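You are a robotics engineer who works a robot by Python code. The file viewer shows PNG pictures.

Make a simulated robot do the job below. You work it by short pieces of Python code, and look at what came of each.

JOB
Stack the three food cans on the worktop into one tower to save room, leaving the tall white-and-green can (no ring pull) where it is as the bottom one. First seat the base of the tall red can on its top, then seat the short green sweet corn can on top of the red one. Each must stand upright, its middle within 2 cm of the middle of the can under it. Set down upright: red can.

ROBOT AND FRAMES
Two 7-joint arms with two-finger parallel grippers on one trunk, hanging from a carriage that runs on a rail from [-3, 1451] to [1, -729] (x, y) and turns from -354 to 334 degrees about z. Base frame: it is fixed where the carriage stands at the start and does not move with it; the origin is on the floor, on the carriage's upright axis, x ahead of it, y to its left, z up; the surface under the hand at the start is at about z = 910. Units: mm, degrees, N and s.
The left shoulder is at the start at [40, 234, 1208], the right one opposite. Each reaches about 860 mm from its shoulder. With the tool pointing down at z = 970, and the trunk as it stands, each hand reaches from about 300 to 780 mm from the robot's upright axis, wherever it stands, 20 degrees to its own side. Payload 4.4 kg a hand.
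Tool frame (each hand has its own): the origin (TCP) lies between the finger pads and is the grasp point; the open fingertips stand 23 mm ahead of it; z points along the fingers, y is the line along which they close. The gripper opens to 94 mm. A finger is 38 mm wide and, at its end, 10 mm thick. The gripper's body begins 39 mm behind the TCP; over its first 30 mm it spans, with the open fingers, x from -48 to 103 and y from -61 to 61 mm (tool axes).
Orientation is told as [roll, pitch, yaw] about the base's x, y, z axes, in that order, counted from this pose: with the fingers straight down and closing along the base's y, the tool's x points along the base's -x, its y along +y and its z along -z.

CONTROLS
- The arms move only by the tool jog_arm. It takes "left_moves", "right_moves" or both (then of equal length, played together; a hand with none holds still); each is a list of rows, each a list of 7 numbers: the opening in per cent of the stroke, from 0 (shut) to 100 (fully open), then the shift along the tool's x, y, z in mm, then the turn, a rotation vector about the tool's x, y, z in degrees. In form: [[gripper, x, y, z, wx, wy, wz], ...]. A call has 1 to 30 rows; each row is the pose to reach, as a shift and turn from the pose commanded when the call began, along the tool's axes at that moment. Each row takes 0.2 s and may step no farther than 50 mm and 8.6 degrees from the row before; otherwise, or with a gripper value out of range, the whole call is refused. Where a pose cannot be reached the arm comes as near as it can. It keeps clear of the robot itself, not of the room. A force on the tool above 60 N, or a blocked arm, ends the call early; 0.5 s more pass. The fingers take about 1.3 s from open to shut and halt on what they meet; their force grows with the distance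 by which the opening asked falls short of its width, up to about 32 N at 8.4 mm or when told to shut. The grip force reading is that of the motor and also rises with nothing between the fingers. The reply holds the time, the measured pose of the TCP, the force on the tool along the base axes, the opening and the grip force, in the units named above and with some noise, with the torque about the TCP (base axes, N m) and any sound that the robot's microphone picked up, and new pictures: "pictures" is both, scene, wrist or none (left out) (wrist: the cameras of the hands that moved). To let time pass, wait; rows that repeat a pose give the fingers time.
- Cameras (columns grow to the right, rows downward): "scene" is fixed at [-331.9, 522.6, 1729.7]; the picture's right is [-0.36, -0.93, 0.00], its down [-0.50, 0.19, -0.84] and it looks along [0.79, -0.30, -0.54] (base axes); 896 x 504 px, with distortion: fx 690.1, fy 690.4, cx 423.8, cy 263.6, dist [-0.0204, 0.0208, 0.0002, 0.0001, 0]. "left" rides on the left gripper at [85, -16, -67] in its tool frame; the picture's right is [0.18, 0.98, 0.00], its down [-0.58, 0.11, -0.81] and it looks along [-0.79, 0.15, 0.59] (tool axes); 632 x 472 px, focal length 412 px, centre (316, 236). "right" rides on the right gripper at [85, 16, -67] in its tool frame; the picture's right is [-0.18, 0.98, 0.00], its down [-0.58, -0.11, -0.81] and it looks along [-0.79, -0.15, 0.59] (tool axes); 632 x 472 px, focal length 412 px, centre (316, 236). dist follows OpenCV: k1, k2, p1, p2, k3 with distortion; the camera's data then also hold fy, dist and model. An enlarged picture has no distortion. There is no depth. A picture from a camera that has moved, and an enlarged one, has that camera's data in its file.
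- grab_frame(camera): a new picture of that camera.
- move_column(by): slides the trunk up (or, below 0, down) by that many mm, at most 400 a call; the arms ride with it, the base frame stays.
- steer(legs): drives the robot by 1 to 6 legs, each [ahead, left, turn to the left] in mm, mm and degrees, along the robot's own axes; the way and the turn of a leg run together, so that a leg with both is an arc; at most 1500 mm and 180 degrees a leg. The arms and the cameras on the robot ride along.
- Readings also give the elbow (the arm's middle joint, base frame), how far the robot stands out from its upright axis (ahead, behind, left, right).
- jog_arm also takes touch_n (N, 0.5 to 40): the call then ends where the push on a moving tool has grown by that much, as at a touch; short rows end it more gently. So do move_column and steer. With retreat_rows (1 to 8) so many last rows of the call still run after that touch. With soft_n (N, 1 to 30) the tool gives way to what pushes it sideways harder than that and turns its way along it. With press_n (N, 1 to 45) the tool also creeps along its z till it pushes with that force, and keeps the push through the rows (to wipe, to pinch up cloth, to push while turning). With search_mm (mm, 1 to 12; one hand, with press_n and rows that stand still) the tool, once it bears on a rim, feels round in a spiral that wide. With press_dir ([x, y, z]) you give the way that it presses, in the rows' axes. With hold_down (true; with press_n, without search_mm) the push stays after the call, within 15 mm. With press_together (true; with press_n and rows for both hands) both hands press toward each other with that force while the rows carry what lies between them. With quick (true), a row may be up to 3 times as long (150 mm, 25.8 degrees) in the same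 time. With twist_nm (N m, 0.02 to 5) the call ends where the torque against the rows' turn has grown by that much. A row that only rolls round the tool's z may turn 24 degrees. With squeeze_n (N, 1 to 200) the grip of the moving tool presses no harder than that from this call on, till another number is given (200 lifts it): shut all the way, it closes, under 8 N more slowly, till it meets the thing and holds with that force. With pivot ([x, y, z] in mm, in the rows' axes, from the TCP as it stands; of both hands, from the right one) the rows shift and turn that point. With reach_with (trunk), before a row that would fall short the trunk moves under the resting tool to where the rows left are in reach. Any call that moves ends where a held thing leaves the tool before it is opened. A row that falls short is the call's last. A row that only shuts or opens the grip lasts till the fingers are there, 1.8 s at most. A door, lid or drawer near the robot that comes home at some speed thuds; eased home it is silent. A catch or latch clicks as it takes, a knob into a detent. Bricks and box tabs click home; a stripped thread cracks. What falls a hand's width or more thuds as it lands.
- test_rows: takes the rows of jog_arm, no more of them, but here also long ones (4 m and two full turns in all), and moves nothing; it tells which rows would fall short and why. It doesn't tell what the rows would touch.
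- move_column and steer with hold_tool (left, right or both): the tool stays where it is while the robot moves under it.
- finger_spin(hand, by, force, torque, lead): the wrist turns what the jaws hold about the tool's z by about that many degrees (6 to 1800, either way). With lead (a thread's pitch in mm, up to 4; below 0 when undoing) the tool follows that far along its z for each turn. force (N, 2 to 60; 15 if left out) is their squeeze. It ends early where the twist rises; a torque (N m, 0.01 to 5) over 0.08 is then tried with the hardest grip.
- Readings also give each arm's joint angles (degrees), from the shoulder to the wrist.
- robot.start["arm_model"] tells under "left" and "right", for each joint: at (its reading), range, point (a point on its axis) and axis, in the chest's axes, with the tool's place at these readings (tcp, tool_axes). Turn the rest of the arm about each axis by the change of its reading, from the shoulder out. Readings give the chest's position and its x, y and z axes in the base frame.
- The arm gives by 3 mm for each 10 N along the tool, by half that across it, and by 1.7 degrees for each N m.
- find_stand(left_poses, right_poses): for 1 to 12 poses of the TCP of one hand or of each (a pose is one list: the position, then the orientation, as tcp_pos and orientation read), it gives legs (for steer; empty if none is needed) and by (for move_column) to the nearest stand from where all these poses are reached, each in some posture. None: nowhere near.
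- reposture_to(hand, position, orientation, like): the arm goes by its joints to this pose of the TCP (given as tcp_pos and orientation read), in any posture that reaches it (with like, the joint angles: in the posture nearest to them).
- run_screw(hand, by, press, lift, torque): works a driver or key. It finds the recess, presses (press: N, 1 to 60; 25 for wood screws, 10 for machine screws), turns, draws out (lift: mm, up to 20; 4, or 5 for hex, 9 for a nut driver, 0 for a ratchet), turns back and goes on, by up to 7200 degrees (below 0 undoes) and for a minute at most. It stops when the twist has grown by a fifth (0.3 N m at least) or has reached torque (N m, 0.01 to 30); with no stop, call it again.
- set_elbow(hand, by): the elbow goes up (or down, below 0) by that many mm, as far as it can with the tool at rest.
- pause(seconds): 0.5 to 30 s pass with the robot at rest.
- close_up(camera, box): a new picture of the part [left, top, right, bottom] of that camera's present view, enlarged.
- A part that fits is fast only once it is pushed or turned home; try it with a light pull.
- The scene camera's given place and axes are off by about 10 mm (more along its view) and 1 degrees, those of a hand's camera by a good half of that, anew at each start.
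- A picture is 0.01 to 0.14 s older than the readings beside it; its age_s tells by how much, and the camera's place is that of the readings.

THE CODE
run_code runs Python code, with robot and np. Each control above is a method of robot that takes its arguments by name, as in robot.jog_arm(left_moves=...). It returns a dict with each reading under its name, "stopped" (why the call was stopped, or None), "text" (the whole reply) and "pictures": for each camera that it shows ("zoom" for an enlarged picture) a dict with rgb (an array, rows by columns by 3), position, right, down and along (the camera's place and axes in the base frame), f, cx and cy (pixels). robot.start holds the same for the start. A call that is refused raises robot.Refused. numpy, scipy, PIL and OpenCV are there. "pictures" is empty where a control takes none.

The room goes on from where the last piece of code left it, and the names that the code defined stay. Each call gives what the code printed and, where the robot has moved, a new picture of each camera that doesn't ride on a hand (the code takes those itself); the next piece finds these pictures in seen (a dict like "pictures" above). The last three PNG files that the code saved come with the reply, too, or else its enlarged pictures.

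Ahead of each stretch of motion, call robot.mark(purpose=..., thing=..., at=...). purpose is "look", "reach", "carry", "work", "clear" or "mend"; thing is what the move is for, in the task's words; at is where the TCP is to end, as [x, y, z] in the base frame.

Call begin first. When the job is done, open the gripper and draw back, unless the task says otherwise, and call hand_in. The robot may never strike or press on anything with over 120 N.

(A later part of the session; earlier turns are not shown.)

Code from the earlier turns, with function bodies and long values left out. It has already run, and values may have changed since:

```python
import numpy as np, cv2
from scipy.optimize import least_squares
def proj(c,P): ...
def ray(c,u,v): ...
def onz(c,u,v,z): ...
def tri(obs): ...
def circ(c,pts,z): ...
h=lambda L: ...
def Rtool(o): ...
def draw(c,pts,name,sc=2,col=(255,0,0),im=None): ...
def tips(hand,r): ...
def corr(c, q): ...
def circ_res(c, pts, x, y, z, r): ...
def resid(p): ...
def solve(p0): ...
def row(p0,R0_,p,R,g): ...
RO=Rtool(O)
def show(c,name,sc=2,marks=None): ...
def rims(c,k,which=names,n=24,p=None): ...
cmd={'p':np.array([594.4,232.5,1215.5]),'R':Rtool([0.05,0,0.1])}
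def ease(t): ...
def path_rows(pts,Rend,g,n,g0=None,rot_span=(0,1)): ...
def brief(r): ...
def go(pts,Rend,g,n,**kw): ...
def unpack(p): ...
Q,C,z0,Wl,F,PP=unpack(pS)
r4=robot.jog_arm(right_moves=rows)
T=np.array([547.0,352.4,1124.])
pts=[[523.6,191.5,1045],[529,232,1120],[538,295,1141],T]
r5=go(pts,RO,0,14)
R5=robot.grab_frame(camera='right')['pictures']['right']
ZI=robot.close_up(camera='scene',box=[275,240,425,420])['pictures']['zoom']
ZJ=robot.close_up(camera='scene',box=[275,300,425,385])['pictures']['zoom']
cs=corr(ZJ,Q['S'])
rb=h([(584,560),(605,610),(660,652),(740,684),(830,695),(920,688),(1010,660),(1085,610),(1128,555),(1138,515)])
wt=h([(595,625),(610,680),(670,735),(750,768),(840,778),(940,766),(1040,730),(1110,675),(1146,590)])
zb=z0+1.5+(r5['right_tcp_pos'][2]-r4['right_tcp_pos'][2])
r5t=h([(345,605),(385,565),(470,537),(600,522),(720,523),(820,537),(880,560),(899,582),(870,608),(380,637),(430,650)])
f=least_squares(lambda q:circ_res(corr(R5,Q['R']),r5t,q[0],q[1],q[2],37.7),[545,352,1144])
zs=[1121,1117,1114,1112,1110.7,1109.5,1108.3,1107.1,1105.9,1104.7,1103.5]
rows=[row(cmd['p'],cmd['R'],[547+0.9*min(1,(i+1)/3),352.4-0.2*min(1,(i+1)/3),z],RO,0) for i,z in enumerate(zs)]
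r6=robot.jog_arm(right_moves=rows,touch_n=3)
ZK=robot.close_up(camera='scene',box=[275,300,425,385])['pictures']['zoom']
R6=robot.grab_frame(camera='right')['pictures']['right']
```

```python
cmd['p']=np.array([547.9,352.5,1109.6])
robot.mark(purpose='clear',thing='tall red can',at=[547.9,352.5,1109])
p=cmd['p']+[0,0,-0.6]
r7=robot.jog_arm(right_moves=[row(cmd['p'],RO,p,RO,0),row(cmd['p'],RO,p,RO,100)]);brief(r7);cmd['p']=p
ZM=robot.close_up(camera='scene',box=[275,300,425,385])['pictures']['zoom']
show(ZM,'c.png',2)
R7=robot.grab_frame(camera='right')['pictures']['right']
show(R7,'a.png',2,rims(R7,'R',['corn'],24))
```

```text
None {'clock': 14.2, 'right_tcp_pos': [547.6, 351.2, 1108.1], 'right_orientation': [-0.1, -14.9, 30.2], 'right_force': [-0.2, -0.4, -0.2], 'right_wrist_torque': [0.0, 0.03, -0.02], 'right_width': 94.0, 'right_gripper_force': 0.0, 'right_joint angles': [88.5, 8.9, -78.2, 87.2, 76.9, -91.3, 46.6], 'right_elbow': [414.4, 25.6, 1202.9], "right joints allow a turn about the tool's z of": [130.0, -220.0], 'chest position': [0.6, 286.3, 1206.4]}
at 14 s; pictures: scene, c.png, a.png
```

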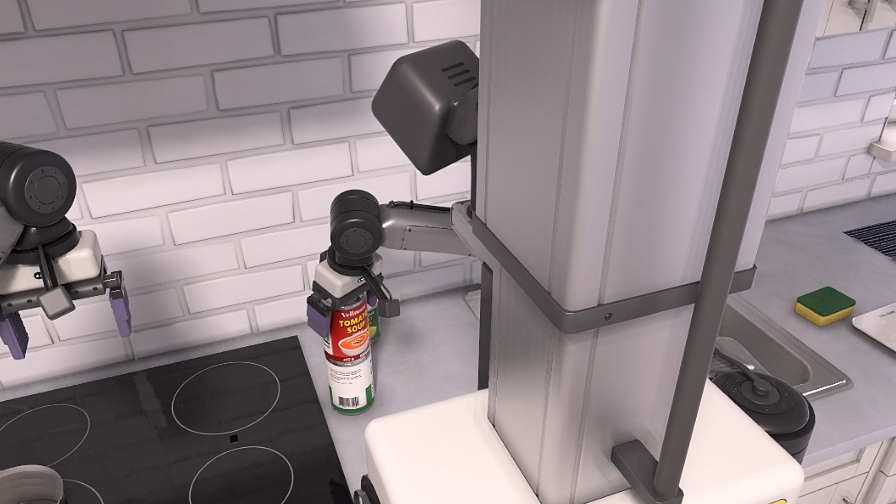

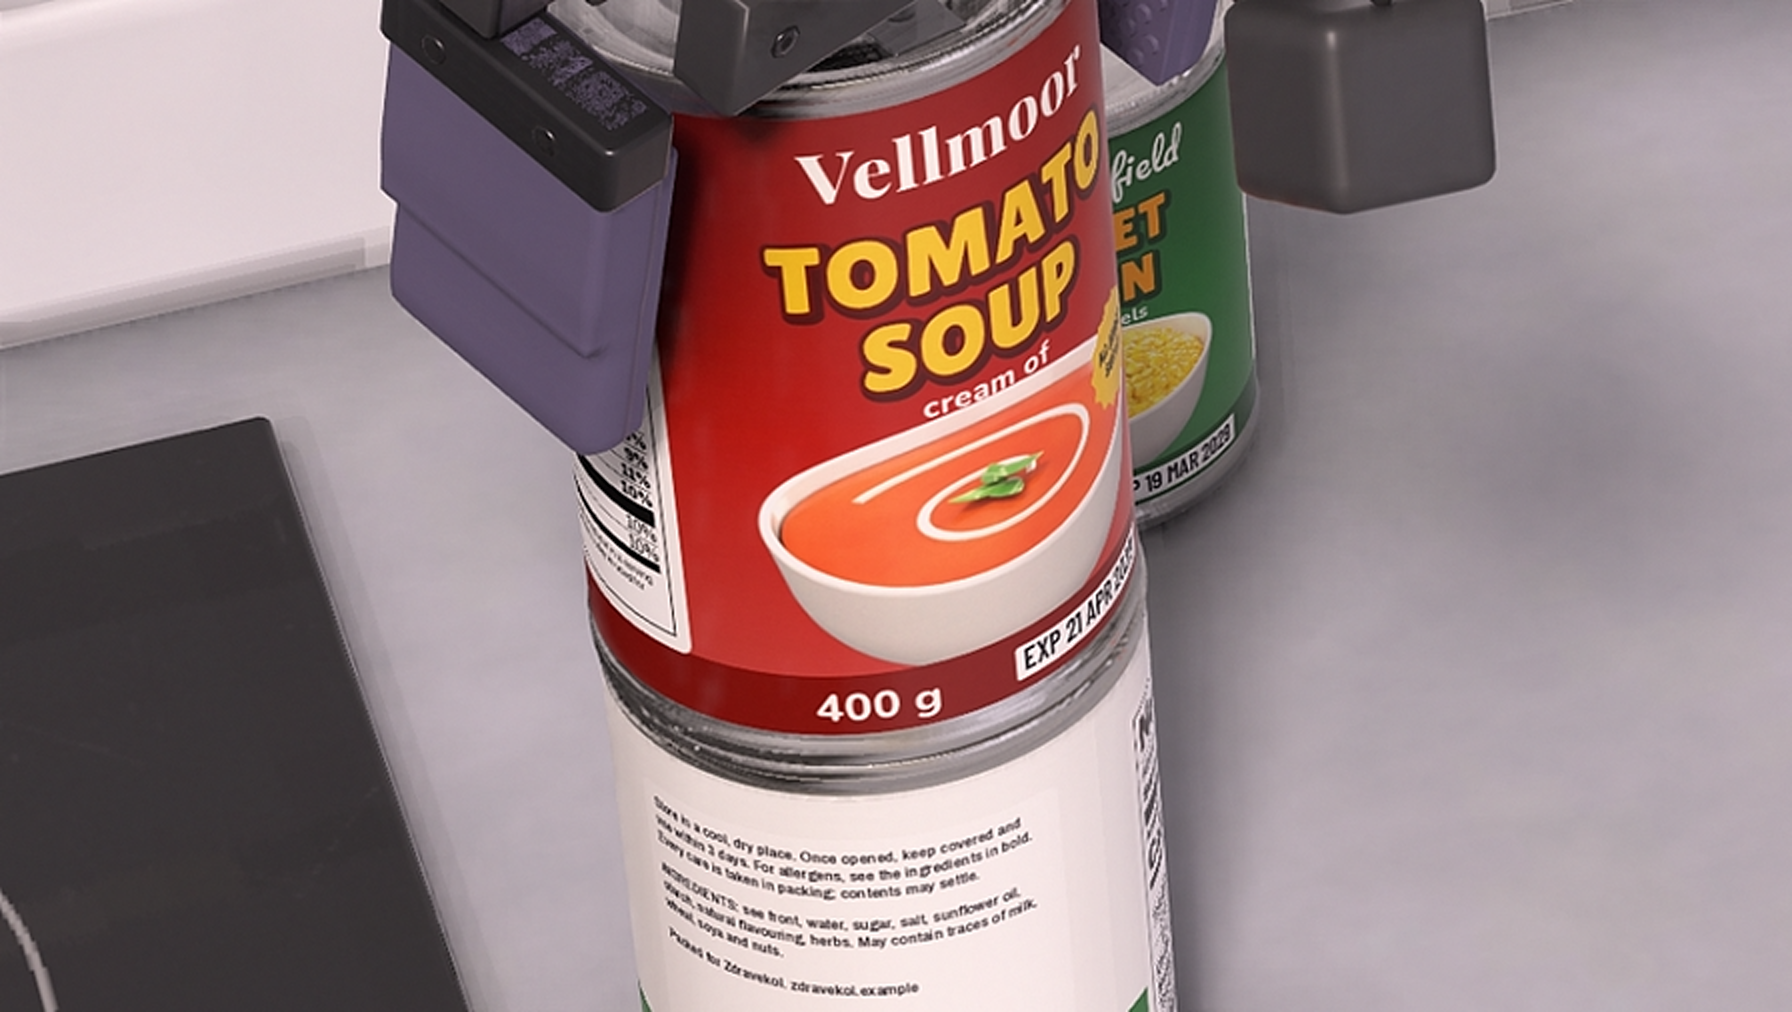

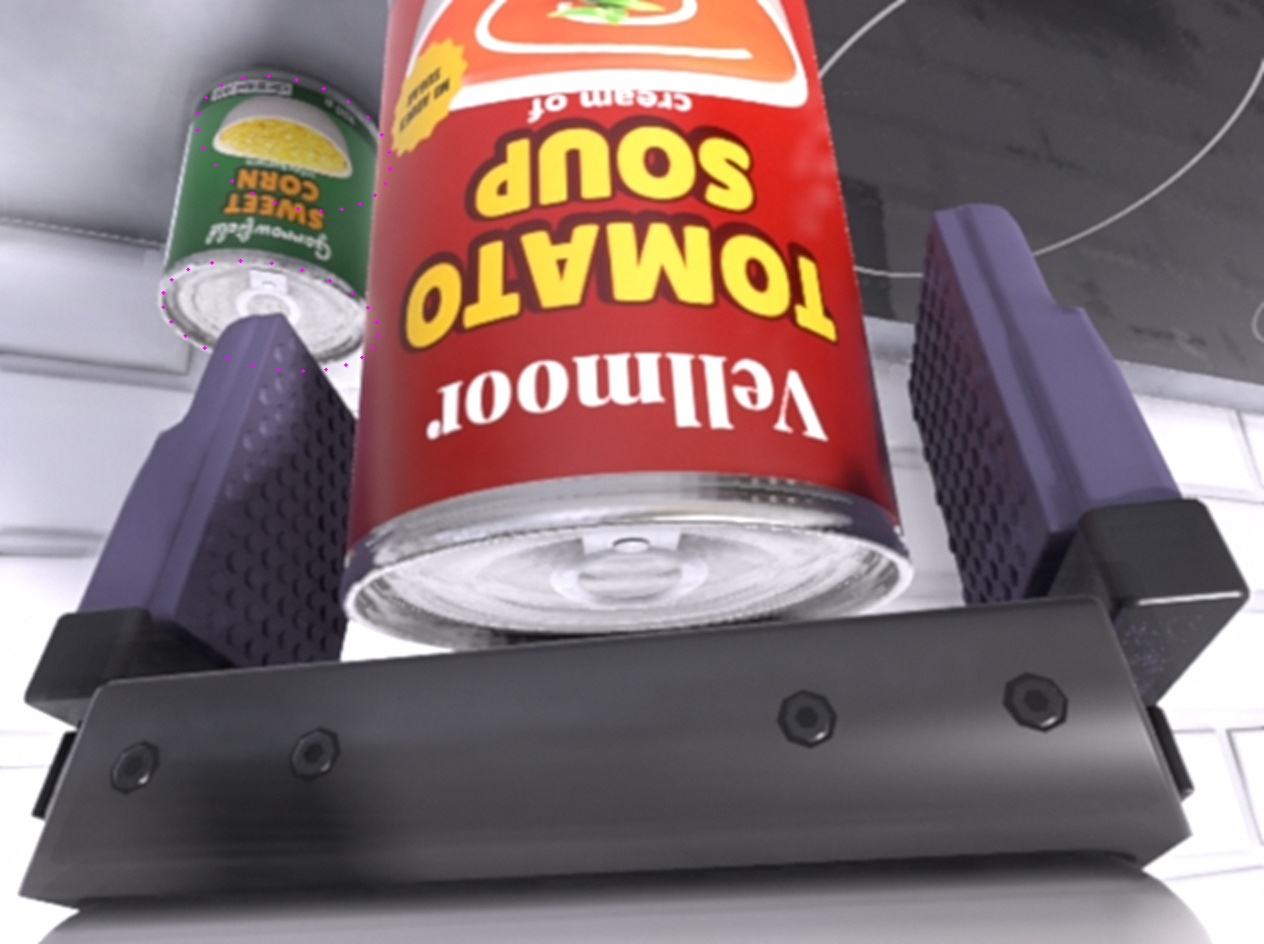

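```python
def boxpts(xs,ys,zs,n=5):
    return np.array([[x,y,z] for x in np.linspace(*xs,n) for y in np.linspace(*ys,n) for z in np.linspace(*zs,n)])
FING=np.vstack([boxpts((-19,19),(47,61),(-39,23)),boxpts((-19,19),(-61,-47),(-39,23))])
BODY=np.vstack([boxpts((-48,35),(-61,61),(-110,-39),7),boxpts((35,112),(-8,40),(-100,-45)),boxpts((-55,55),(-55,55),(-215,-110))])
def cyl_d(P,c,r,ztop):
    dr=np.linalg.norm(P[:,:2]-c,axis=1)-r;dz=P[:,2]-ztop
    return np.where((dr>0)&(dz>0),np.hypot(dr,dz),np.maximum(dr,dz)).min()
TW=np.array([547.7,352.6])
def clear(pos,R,ztop=1130,held=None):
    for p in pos:
        Fp=p+FING@R.T;B=p+BODY@R.T
        s=f'{p.round(0)} fing {cyl_d(Fp,TW,38,ztop):.0f} body {cyl_d(B,TW,38,ztop):.0f} wall {795-max(Fp[:,0].max(),B[:,0].max()):.0f}'
        if held:
            a=np.linspace(0,6.28,36);H=p+np.c_[35*np.cos(a),35*np.sin(a),-held+0*a];s+=f' can {cyl_d(H,TW,38,ztop):.0f}'
        print(s)
GC=np.array([715.5,287.3,970.]);HC=np.array([711,284.7,1030.])
pts=[[548,352,1160],[580,335,1182],[660,292,1160],[703,281,1095],HC]
rows,pos=path_rows(pts,RO,100,16);clear(np.vstack([pos,GC]),RO)
print(robot.test_rows(right_moves=rows+[row(cmd['p'],RO,GC,RO,100)])['text'])
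```

```text
[ 548.  352. 1112.] fing 9 body 12 wall 185
[ 548.  352. 1122.] fing 9 body 21 wall 185
[ 548.  352. 1137.] fing 9 body 36 wall 185
[ 548.  352. 1158.] fing 9 body 57 wall 185
[ 562.  344. 1176.] fing 19 body 75 wall 171
[ 587.  331. 1182.] fing 25 body 79 wall 146
[ 614.  315. 1177.] fing 20 body 73 wall 119
[ 642.  300. 1169.] fing 19 body 66 wall 91
[ 669.  289. 1154.] fing 42 body 57 wall 65
[ 688.  284. 1130.] fing 58 body 52 wall 45
[ 701.  281. 1104.] fing 65 body 56 wall 33
[ 706.  281. 1079.] fing 70 body 57 wall 27
[ 709.  282. 1058.] fing 73 body 56 wall 24
[ 711.  283. 1043.] fing 74 body 52 wall 22
[ 711.  284. 1033.] fing 74 body 52 wall 22
[ 711.  285. 1030.] fing 74 body 51 wall 22
[716. 287. 970.] fing 78 body 49 wall 18
every row is in reach
at 14 s; pictures: scene
```

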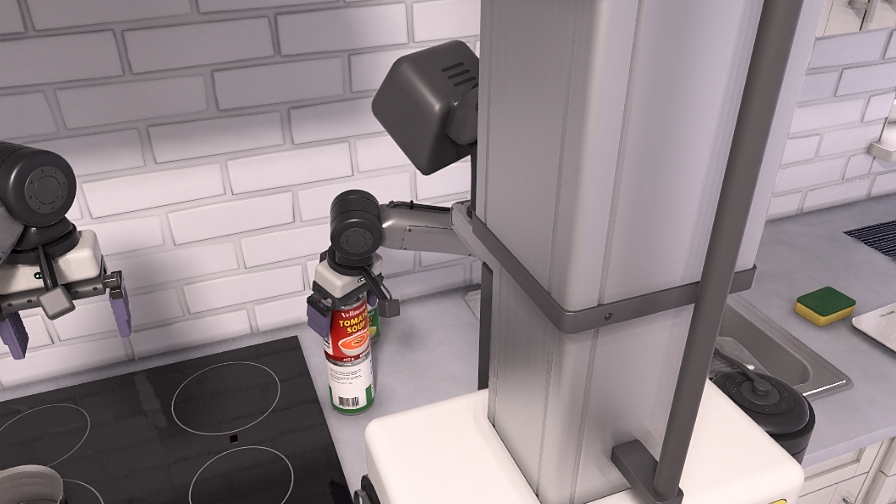

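```python
pts=[[548,352,1166],[580,335,1190],[660,292,1168],[702,281,1098],HC]
rows,pos=path_rows(pts,RO,100,17);print(pos.round(0)[:8])
robot.mark(purpose='reach',thing='short green sweet corn can',at=GC.tolist())
r8=go(pts,RO,100,17)
R8=robot.grab_frame(camera='right')['pictures']['right']
show(R8,'a.png',2,rims(R8,'R',['corn'],36))
ZN=robot.close_up(camera='scene',box=[270,230,450,420])['pictures']['zoom']
show(ZN,'b.png',2,rims(ZN,'S',['white','corn']))
```

```text
[[ 548.  352. 1112.]
 [ 548.  352. 1121.]
 [ 548.  352. 1135.]
 [ 548.  352. 1155.]
 [ 554.  349. 1177.]
 [ 575.  338. 1189.]
 [ 601.  323. 1188.]
 [ 628.  307. 1182.]]
None {'clock': 18.1, 'right_tcp_pos': [710.0, 283.5, 1030.8], 'right_orientation': [-0.1, -14.9, 30.3], 'right_force': [-0.3, 0.4, 0.5], 'right_wrist_torque': [0.03, -0.02, 0.04], 'right_width': 94.0, 'right_gripper_force': 0.0, 'right_joint angles': [84.5, 2.8, -79.6, 46.3, 75.6, -78.9, 12.8], 'right_elbow': [411.0, 64.8, 1175.0], "right joints allow a turn about the tool's z of": [160.0, -180.0], 'chest position': [-0.5, 286.2, 1203.6]}
at 18 s; pictures: scene, a.png, b.png
```

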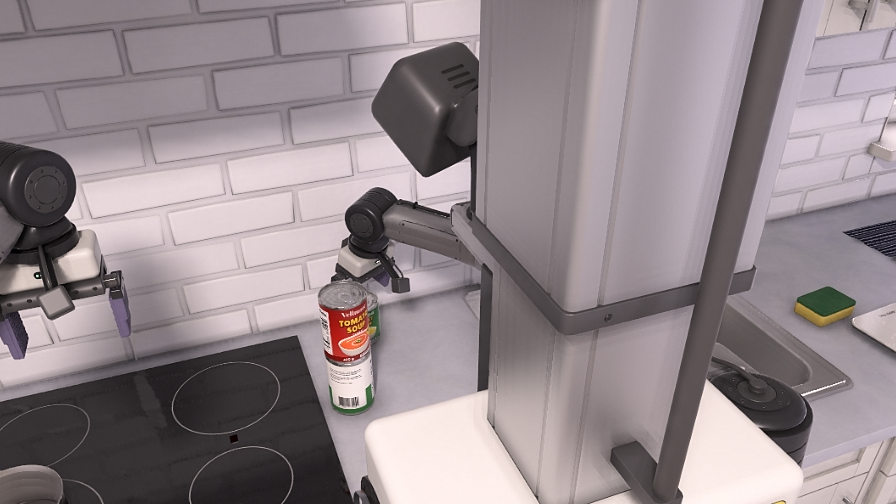

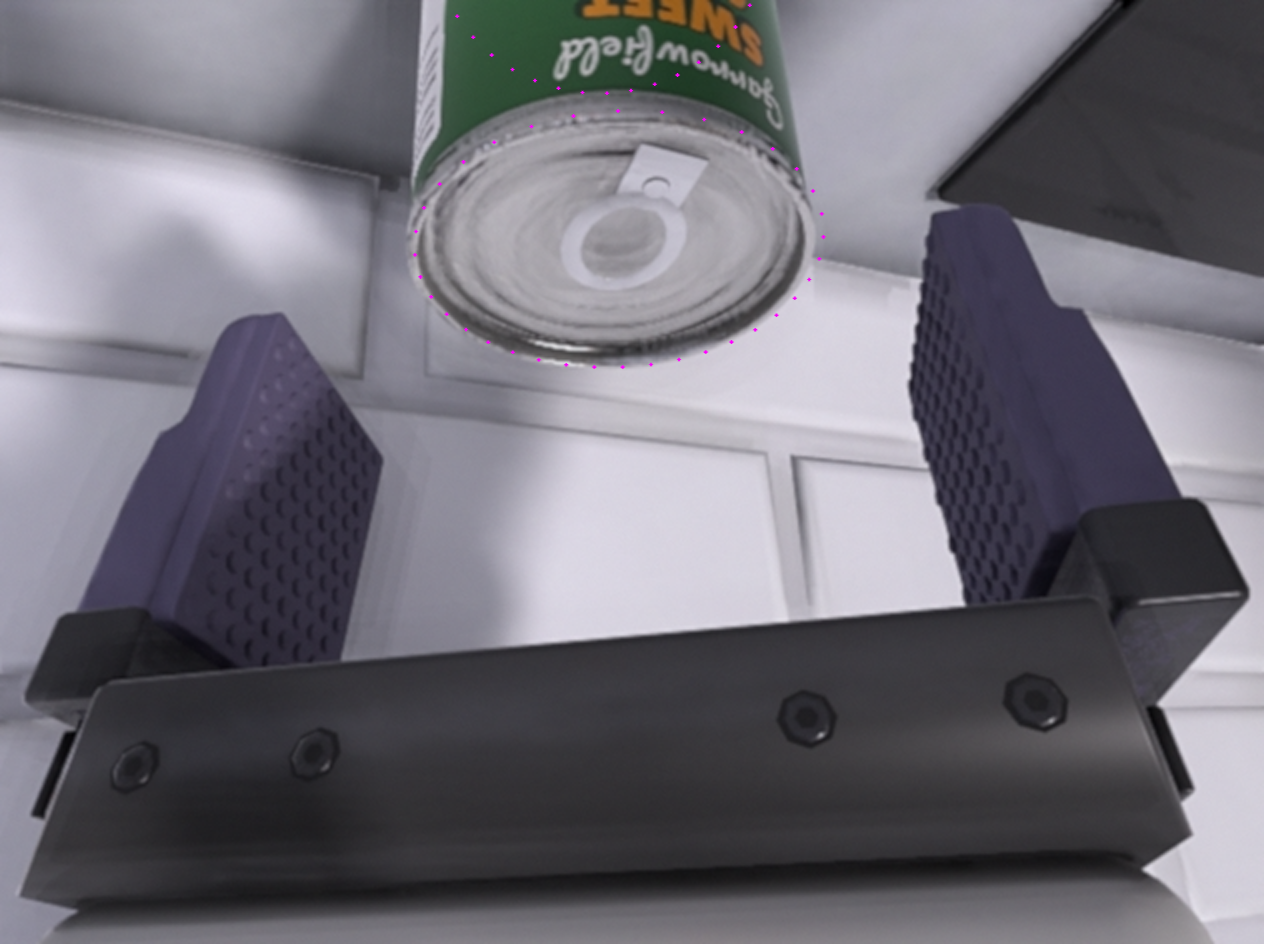

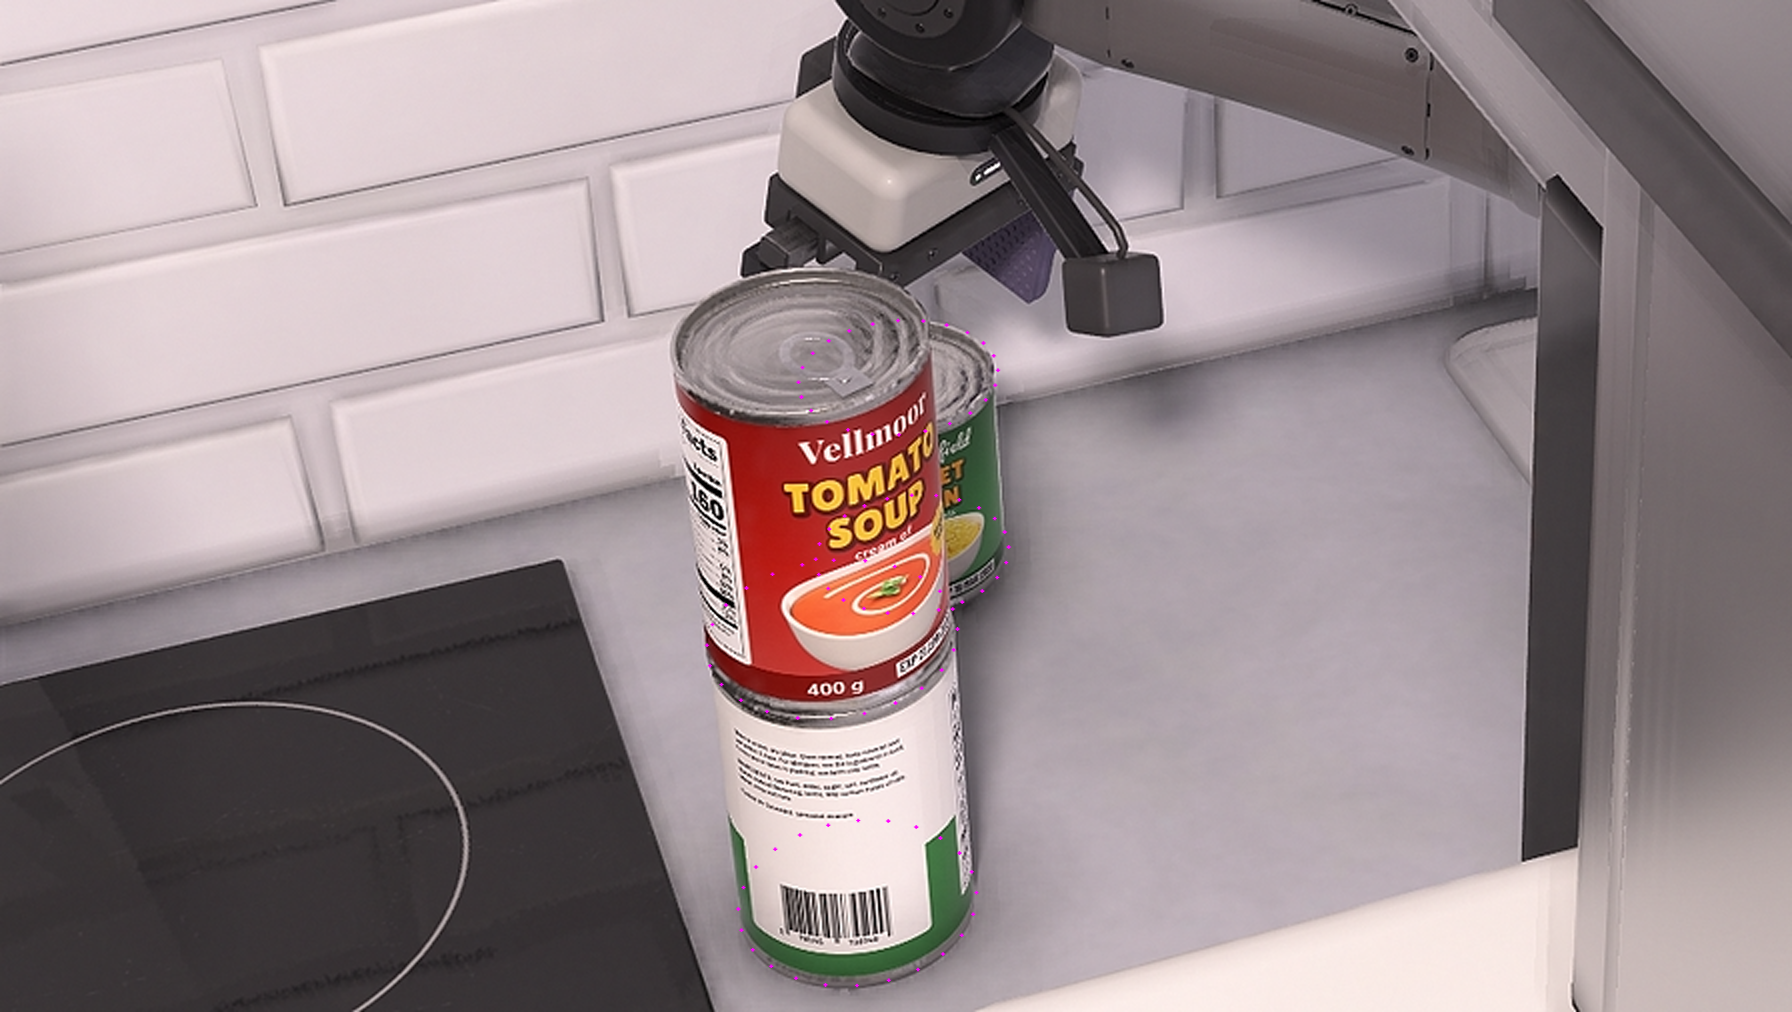

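```python
ct=h([(408,250),(425,195),(490,141),(600,112),(700,120),(780,160),(818,235),(795,292),(720,343),(610,366),(510,352),(440,310)])
print(circ(corr(R8,Q['R']),ct,z0+80))
rtop=h([(670,352),(690,308),(745,277),(810,268),(880,278),(922,305),(932,338),(915,380),(865,408),(800,418),(730,410),(685,385)])
print('red top',circ(corr(ZN,Q['S']),rtop,z0+221.5))
GC=np.array([716.8,287.8,970.])
robot.mark(purpose='reach',thing='short green sweet corn can',at=GC.tolist())
r9=go([[715.3,287,1005],GC],RO,100,6)
R9=robot.grab_frame(camera='right')['pictures']['right']
show(R9,'a.png',2,rims(R9,'R',['corn'],36))
```

```text
(array([716.6, 286.5,  34.8]), np.float64(0.29))
red top (array([545.5, 353.5,  38.5]), np.float64(1.24))
None {'clock': 19.6, 'right_tcp_pos': [717.9, 285.8, 969.8], 'right_orientation': [-0.1, -14.9, 30.3], 'right_force': [-0.7, 0.6, 0.2], 'right_wrist_torque': [-0.04, 0.01, -0.03], 'right_width': 94.0, 'right_gripper_force': 0.0, 'right_joint angles': [79.8, -0.2, -79.9, 39.5, 73.2, -73.7, 9.3], 'right_elbow': [412.5, 85.2, 1145.6], "right joints allow a turn about the tool's z of": [160.0, -180.0], 'chest position': [-0.4, 286.2, 1203.6]}
at 20 s; pictures: scene, a.png
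```

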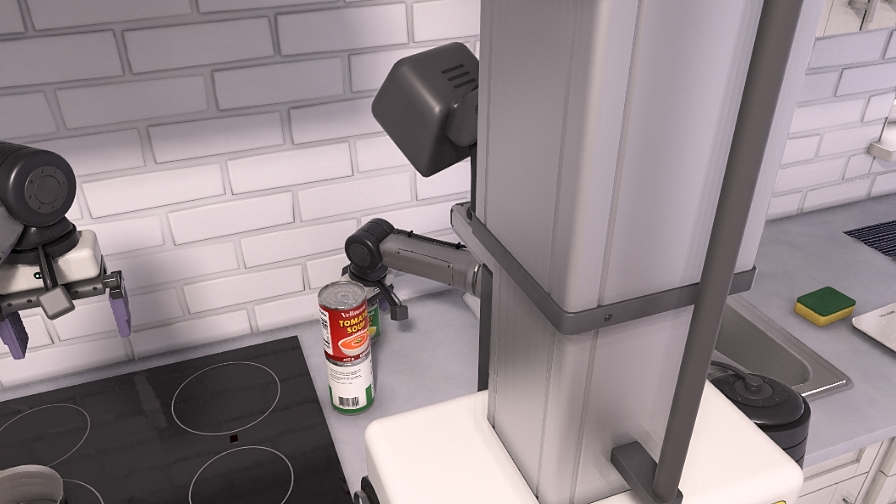

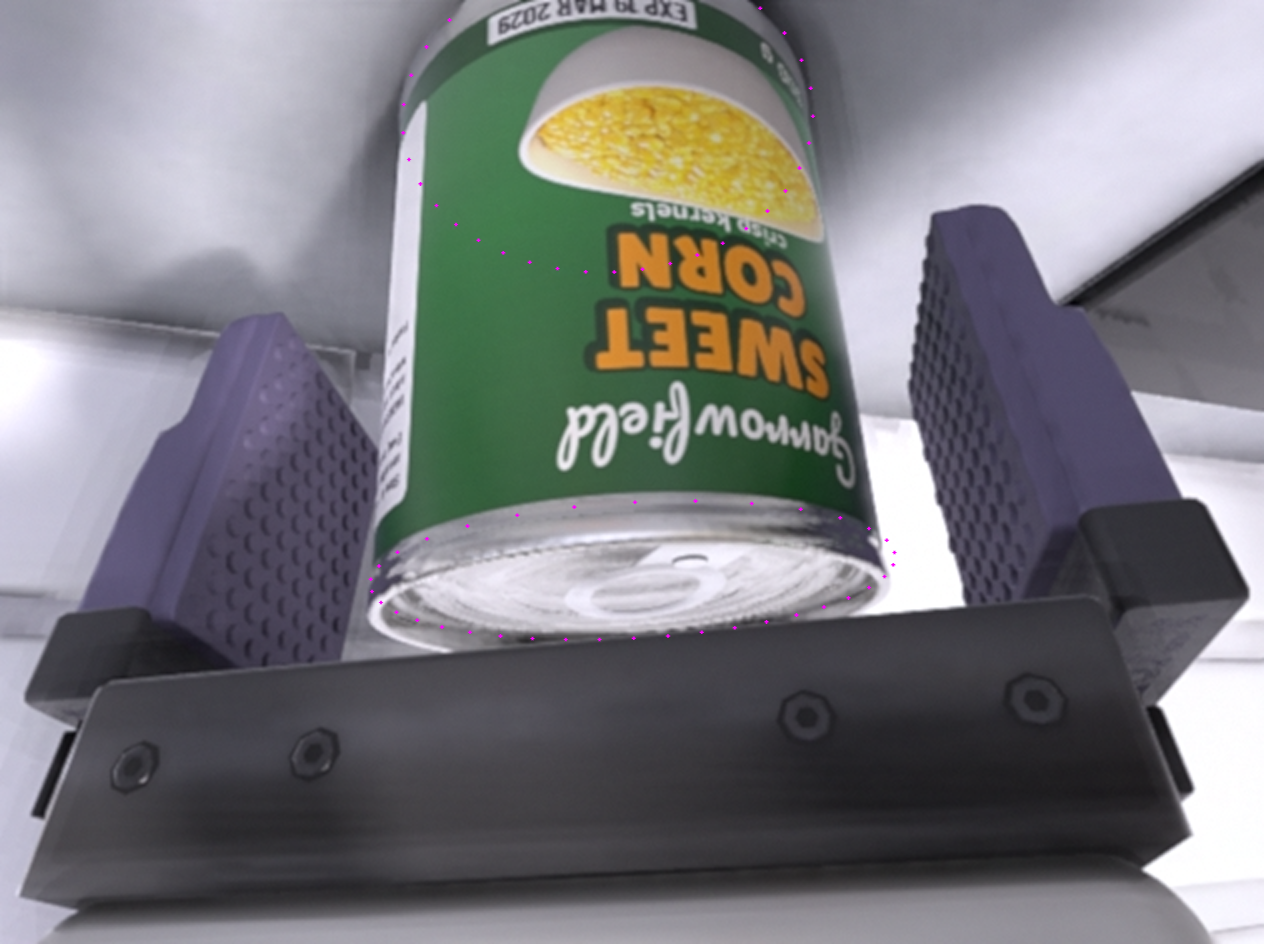

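```python
r10=robot.jog_arm(right_moves=[[0,0,0,0,0,0,0]]);brief(r10)
R10=robot.grab_frame(camera='right')['pictures']['right']
show(R10,'a.png',2)
TC=np.array([548.0,352.8,1207.])
pts=[[714,285.5,1030],[702,283,1130],[664,294,1206],[602,327,1226],TC]
rows,pos=path_rows(pts,RO,0,18);clear(pos,RO,1132,held=62)
print(robot.test_rows(right_moves=rows)['text'])
```

```text
None {'clock': 21.0, 'right_tcp_pos': [717.8, 285.4, 969.4], 'right_orientation': [-0.1, -14.9, 30.2], 'right_force': [-0.1, -0.1, -0.1], 'right_mean force': [0.0, 0.05, -0.16], 'right_wrist_torque': [-0.03, 0.06, 0.01], 'right_width': 67.7, 'right_gripper_force': 32.1, 'right_joint angles': [79.7, -0.1, -79.9, 39.6, 73.2, -73.7, 9.4], 'right_elbow': [412.0, 83.0, 1141.2], "right joints allow a turn about the tool's z of": [160.0, -180.0], 'chest position': [-0.4, 286.2, 1203.6]}
[717. 288. 973.] fing 79 body 49 wall 16 can 108
[716. 287. 982.] fing 79 body 50 wall 17 can 108
[716. 287. 996.] fing 78 body 50 wall 17 can 108
[ 715.  286. 1015.] fing 78 body 51 wall 18 can 107
[ 713.  285. 1039.] fing 76 body 53 wall 20 can 106
[ 711.  284. 1066.] fing 74 body 58 wall 22 can 104
[ 708.  283. 1096.] fing 71 body 59 wall 25 can 101
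[ 702.  283. 1128.] fing 70 body 62 wall 31 can 97
[ 693.  285. 1160.] fing 67 body 72 wall 40 can 87
[ 678.  289. 1190.] fing 61 body 89 wall 55 can 72
[ 656.  298. 1211.] fing 60 body 103 wall 78 can 51
[ 630.  311. 1221.] fing 62 body 111 wall 103 can 34
[ 607.  325. 1226.] fing 67 body 117 wall 126 can 32
[ 586.  335. 1224.] fing 65 body 118 wall 148 can 30
[ 569.  343. 1219.] fing 59 body 115 wall 164 can 25
[ 557.  349. 1213.] fing 54 body 109 wall 176 can 19
[ 550.  352. 1208.] fing 50 body 105 wall 183 can 14
[ 548.  353. 1207.] fing 49 body 104 wall 185 can 13
every row is in reach
at 21 s; pictures: scene, a.png
```

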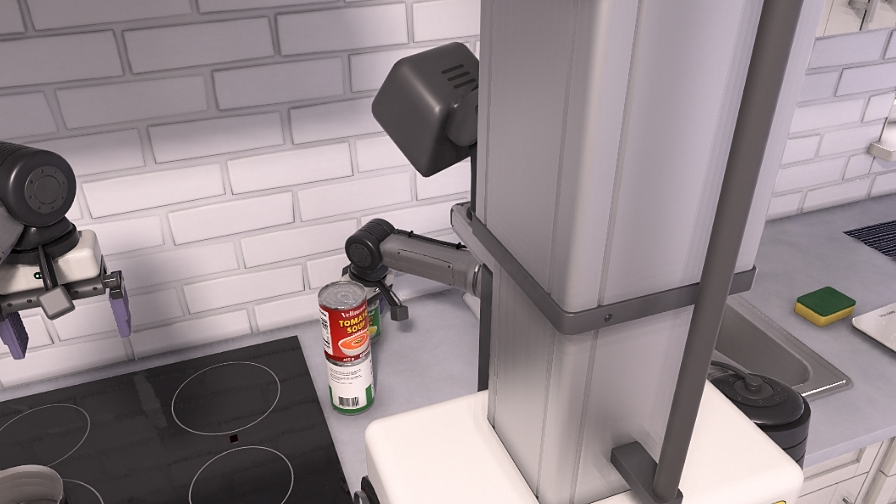

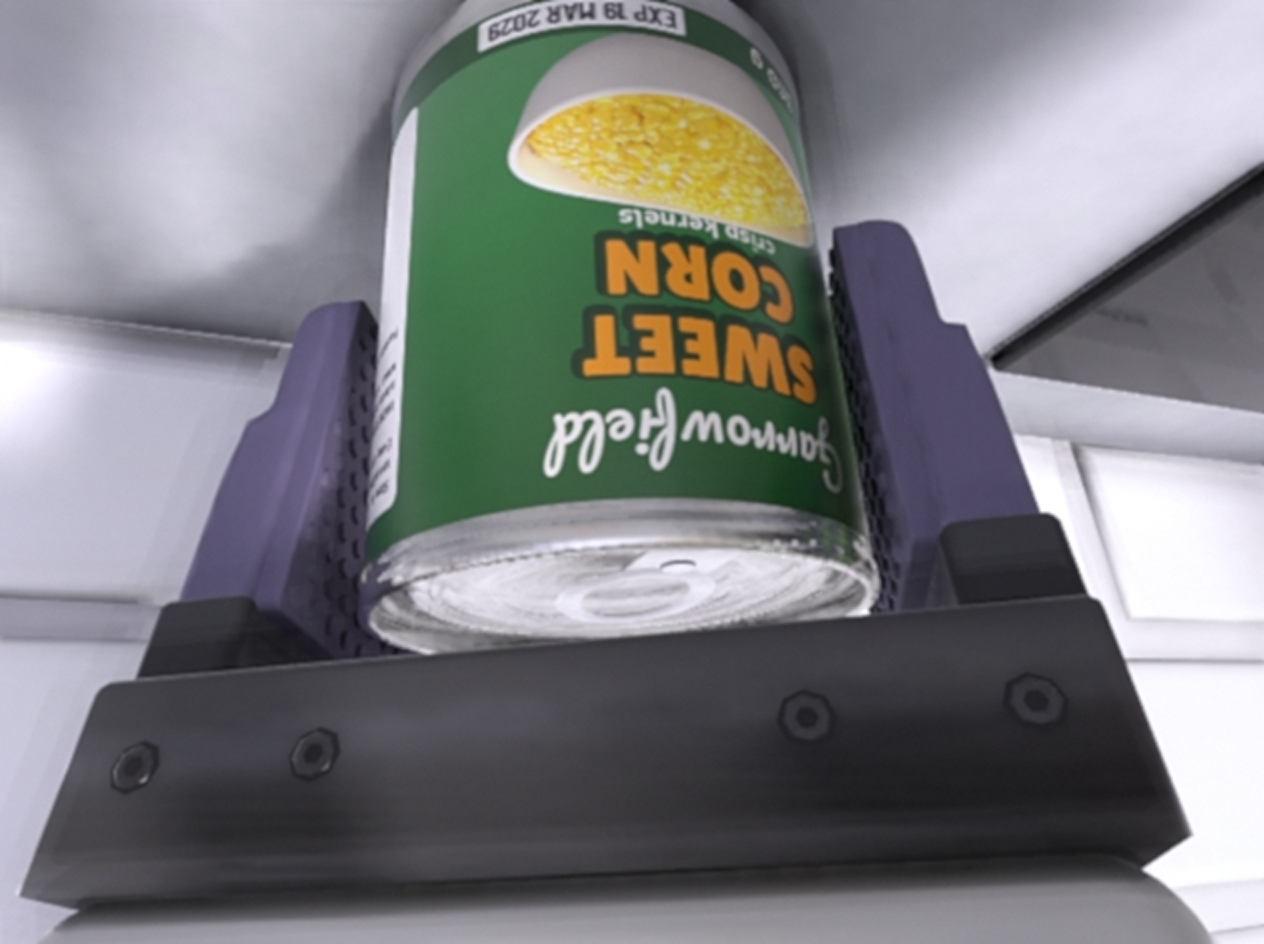

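```python
robot.mark(purpose='carry',thing='short green sweet corn can',at=[548,352.5,1192])
r11=go(pts,RO,0,18)
R11=robot.grab_frame(camera='right')['pictures']['right']
show(R11,'a.png',2)
ZO=robot.close_up(camera='scene',box=[270,245,420,330])['pictures']['zoom']
show(ZO,'b.png',2)
```

```text
None {'clock': 24.9, 'right_tcp_pos': [546.4, 352.0, 1205.9], 'right_orientation': [-0.1, -14.9, 30.2], 'right_force': [-0.5, -0.1, -3.1], 'right_wrist_torque': [-0.01, 0.0, -0.02], 'right_width': 67.7, 'right_gripper_force': 31.9, 'right_joint angles': [96.1, 6.9, -72.8, 82.5, 82.8, -98.1, 44.6], 'right_elbow': [415.0, 35.0, 1258.9], "right joints allow a turn about the tool's z of": [130.0, -210.0], 'chest position': [-1.3, 286.8, 1208.8]}
at 25 s; pictures: scene, a.png, b.png
```

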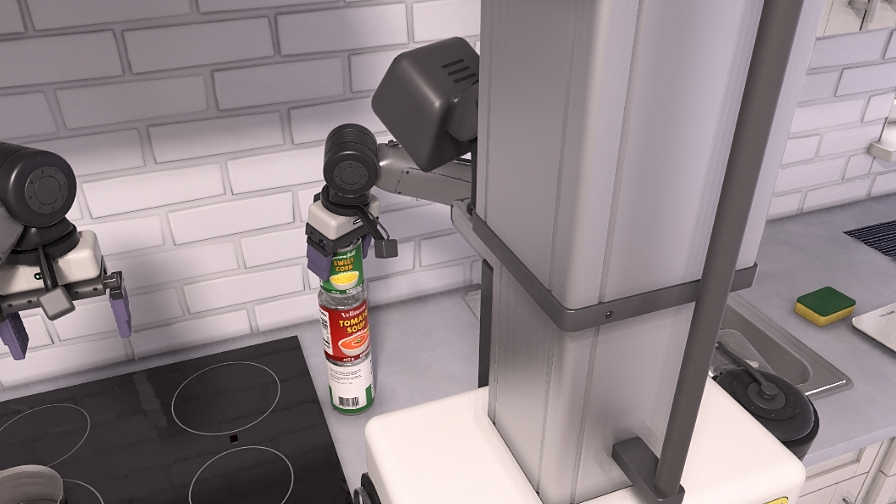

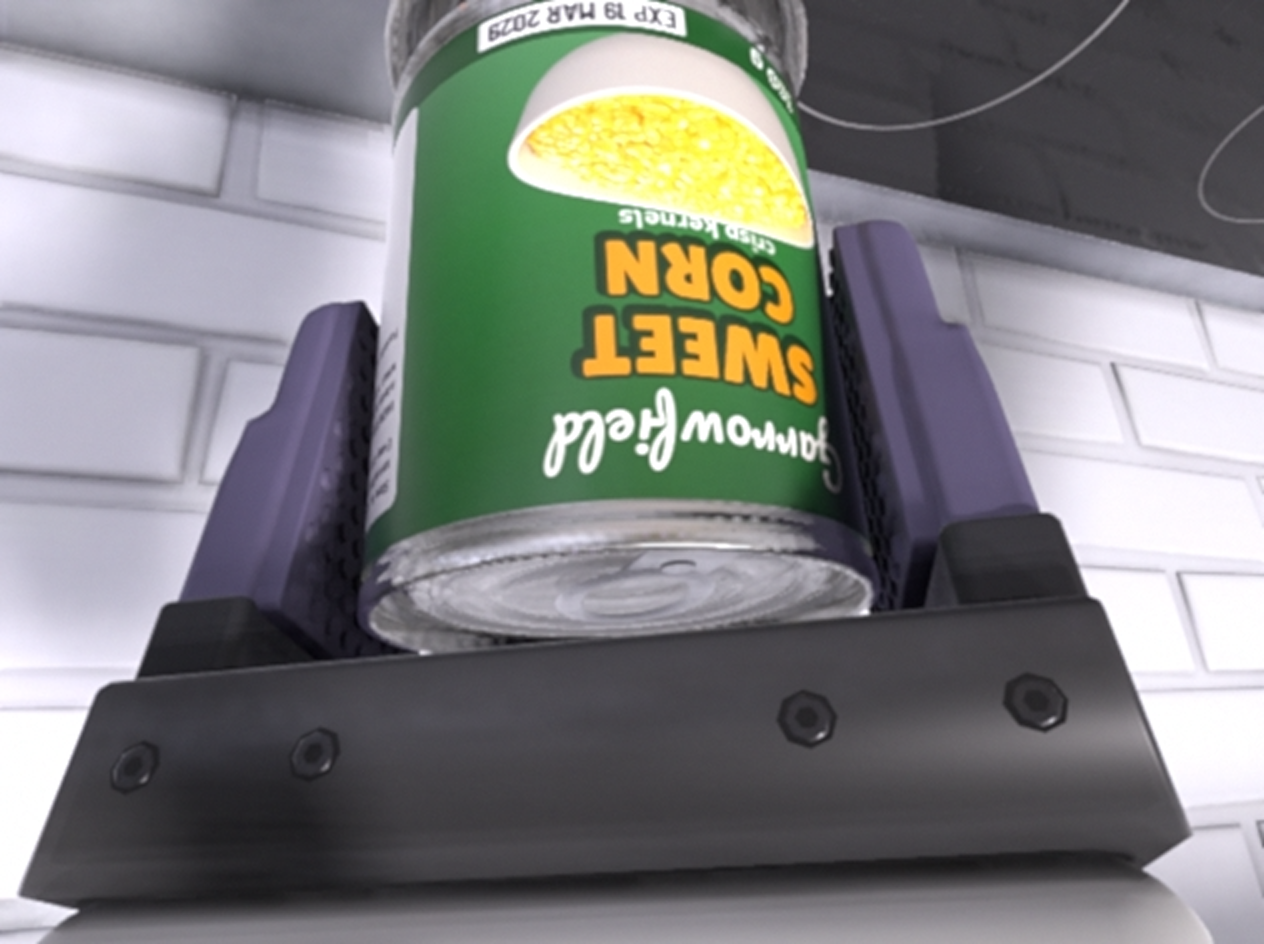

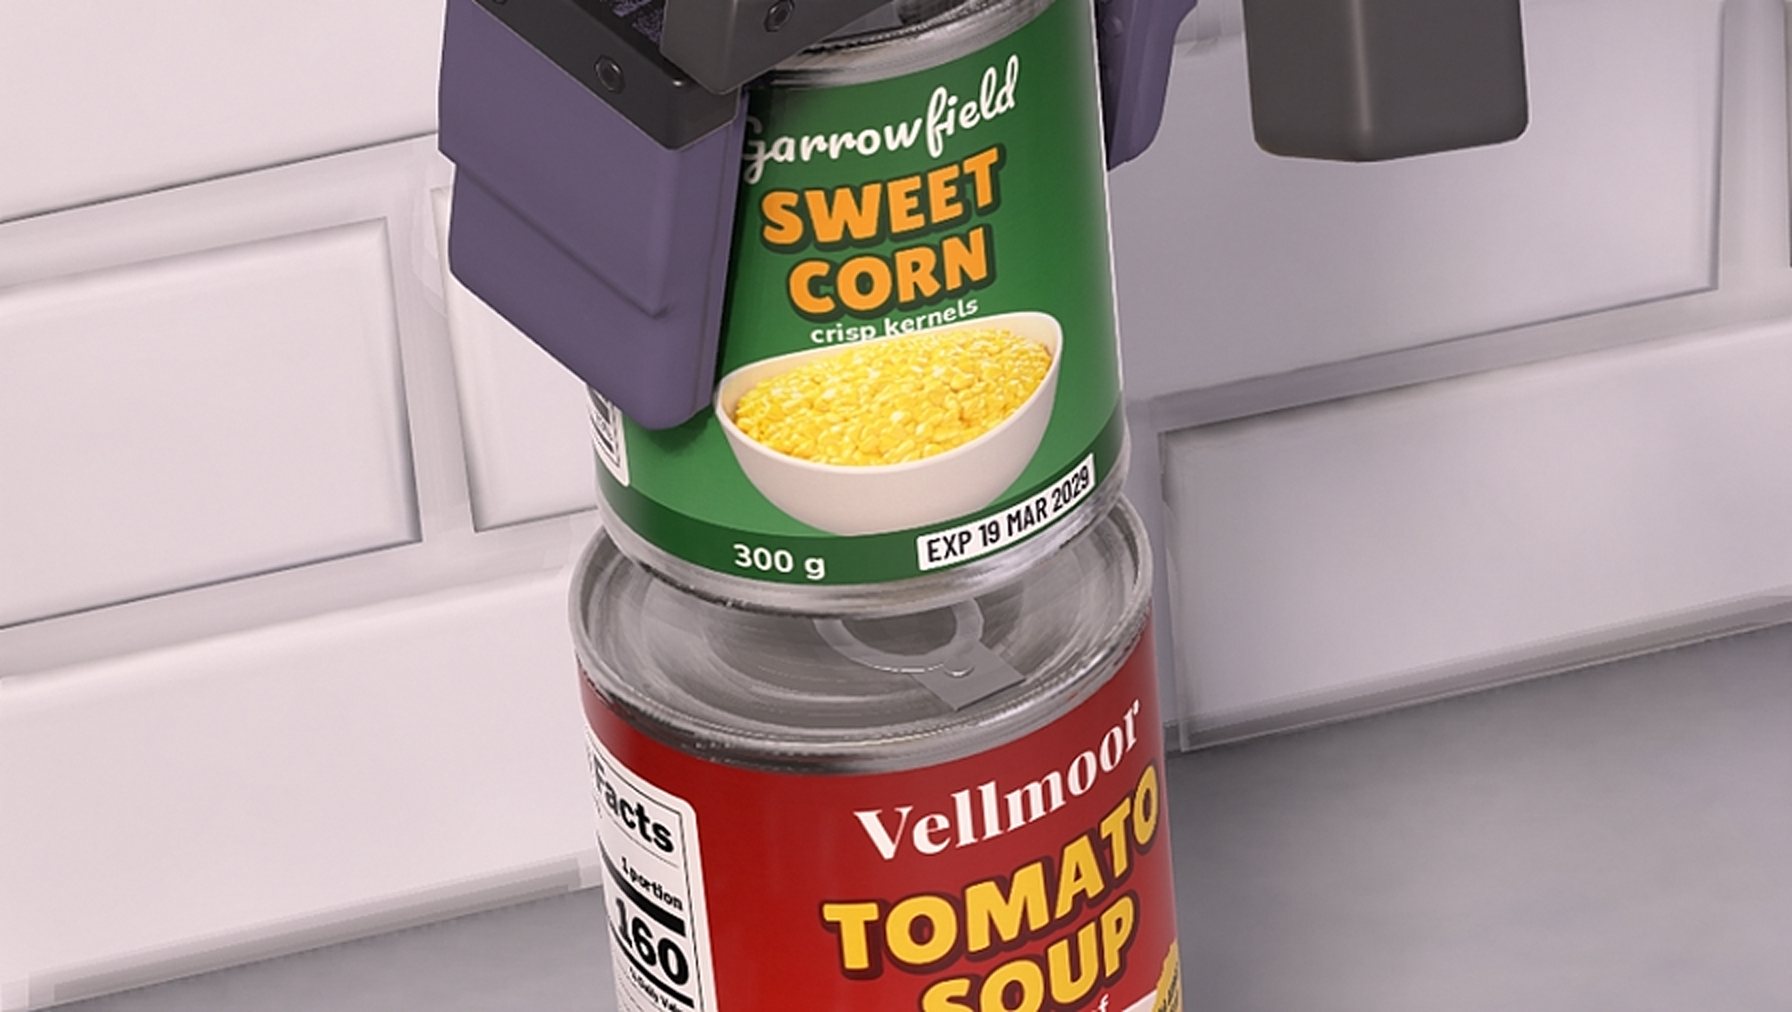

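```python
cs=corr(ZO,Q['S'])
cb=h([(598,500),(615,545),(670,585),(750,610),(830,617),(920,607),(1010,577),(1085,530),(1122,485),(1131,445)])
rt2=h([(600,532),(575,575),(569,615),(590,668),(650,715),(740,747),(830,755),(940,742),(1040,705),(1120,645),(1153,565),(1142,520),(1125,495)])
zb=z0+1+(r11['right_tcp_pos'][2]-r10['right_tcp_pos'][2])
print(zb,circ(cs,cb,zb),circ(cs,rt2,1130.5))
ZP=robot.close_up(camera='right',box=[170,0,430,100])['pictures']['zoom']
a=np.linspace(0,2*np.pi,72)
def ring(x,y,z,r): return np.c_[x+r*np.cos(a),y+r*np.sin(a),z+0*a]
cr=corr(ZP,Q['R'])
show(ZP,'a.png',2,np.vstack([proj(cr,ring(547.7,352.6,1130.5,37.7)),proj(cr,ring(546.4,352,zb,34))]))
```

```text
1146.1484228005659 (array([549.2, 351.6,  34.3]), np.float64(0.47)) (array([545.3, 353.7,  37.7]), np.float64(0.28))
at 25 s; pictures: a.png
```

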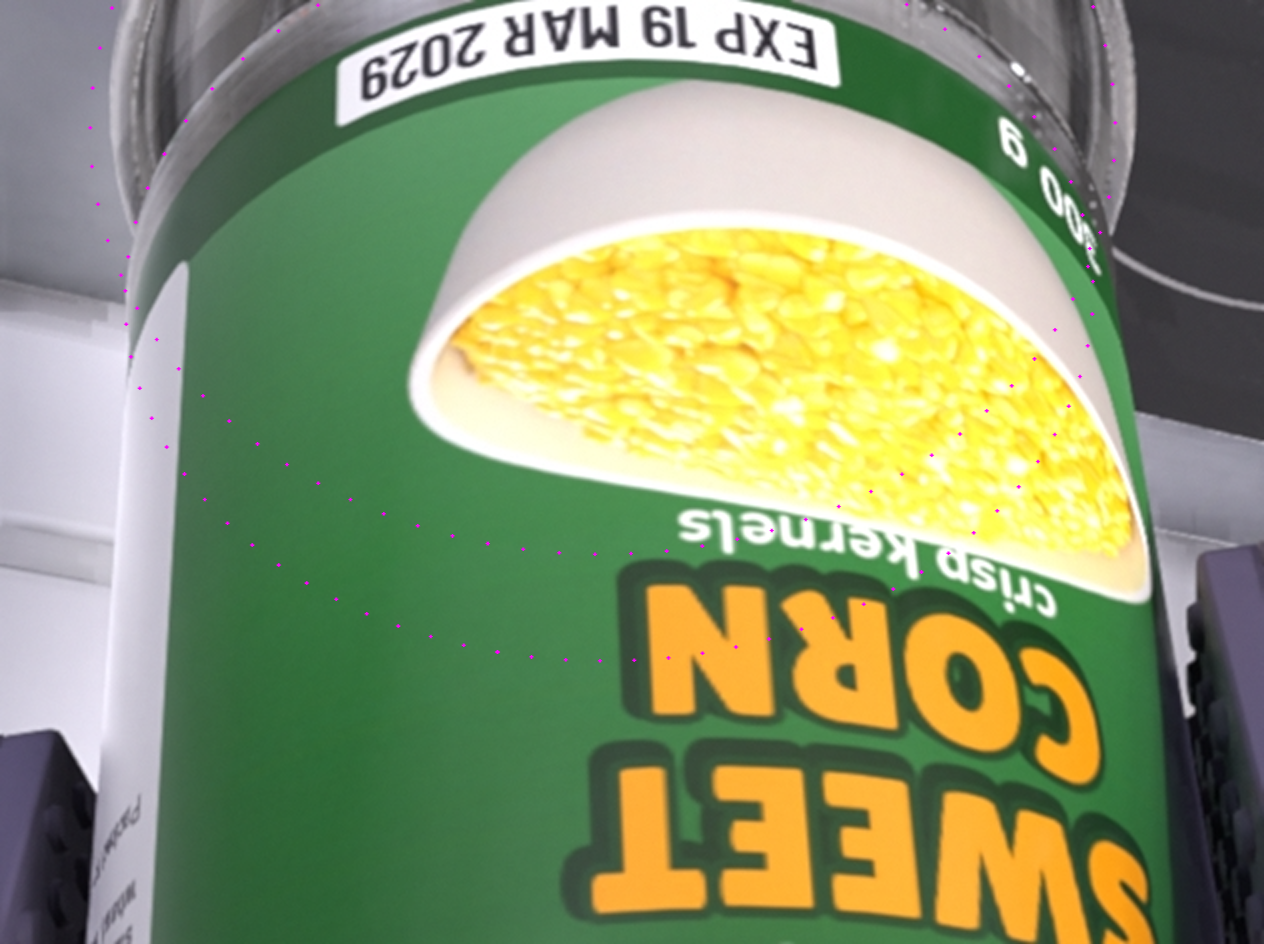

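```python
robot.mark(purpose='carry',thing='short green sweet corn can',at=[546,353.4,1189])
zs=[1204,1200,1196.5,1194,1192.3,1191,1189.8,1188.6,1187.4,1186.2,1185,1183.8,1182.6]
tgt=np.array([546.0,353.4])
rows=[row(cmd['p'],cmd['R'],[*(cmd['p'][:2]+(tgt-cmd['p'][:2])*min(1,(i+1)/3)),z],RO,0) for i,z in enumerate(zs)]
r12=robot.jog_arm(right_moves=rows,touch_n=2.8);brief(r12)
ZQ=robot.close_up(camera='scene',box=[270,245,420,330])['pictures']['zoom']
show(ZQ,'b.png',2)
R12=robot.grab_frame(camera='right')['pictures']['right']
show(R12,'a.png',2)
```

```text
stopped in row 9 (right hand): the force on the tool changed by as much as was asked; the commanded pose now lies on the row's line, as far along as the tool got {'clock': 27.3, 'right_tcp_pos': [545.5, 353.3, 1189.6], 'right_orientation': [-0.1, -14.9, 30.2], 'right_force': [-0.1, 0.1, -2.9], 'right_wrist_torque': [-0.01, -0.04, 0.03], 'right_width': 67.7, 'right_gripper_force': 32.3, 'right_joint angles': [94.5, 7.1, -73.4, 83.9, 81.6, -97.2, 45.4], 'right_elbow': [412.9, 37.0, 1248.6], "right joints allow a turn about the tool's z of": [130.0, -210.0], 'chest position': [-1.1, 286.8, 1208.8]}
["stopped in row 9 (right hand): the force on the tool changed by as much as was asked; the commanded pose now lies on the row's line, as far along as the tool got"]
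at 27 s; pictures: scene, b.png, a.png
```

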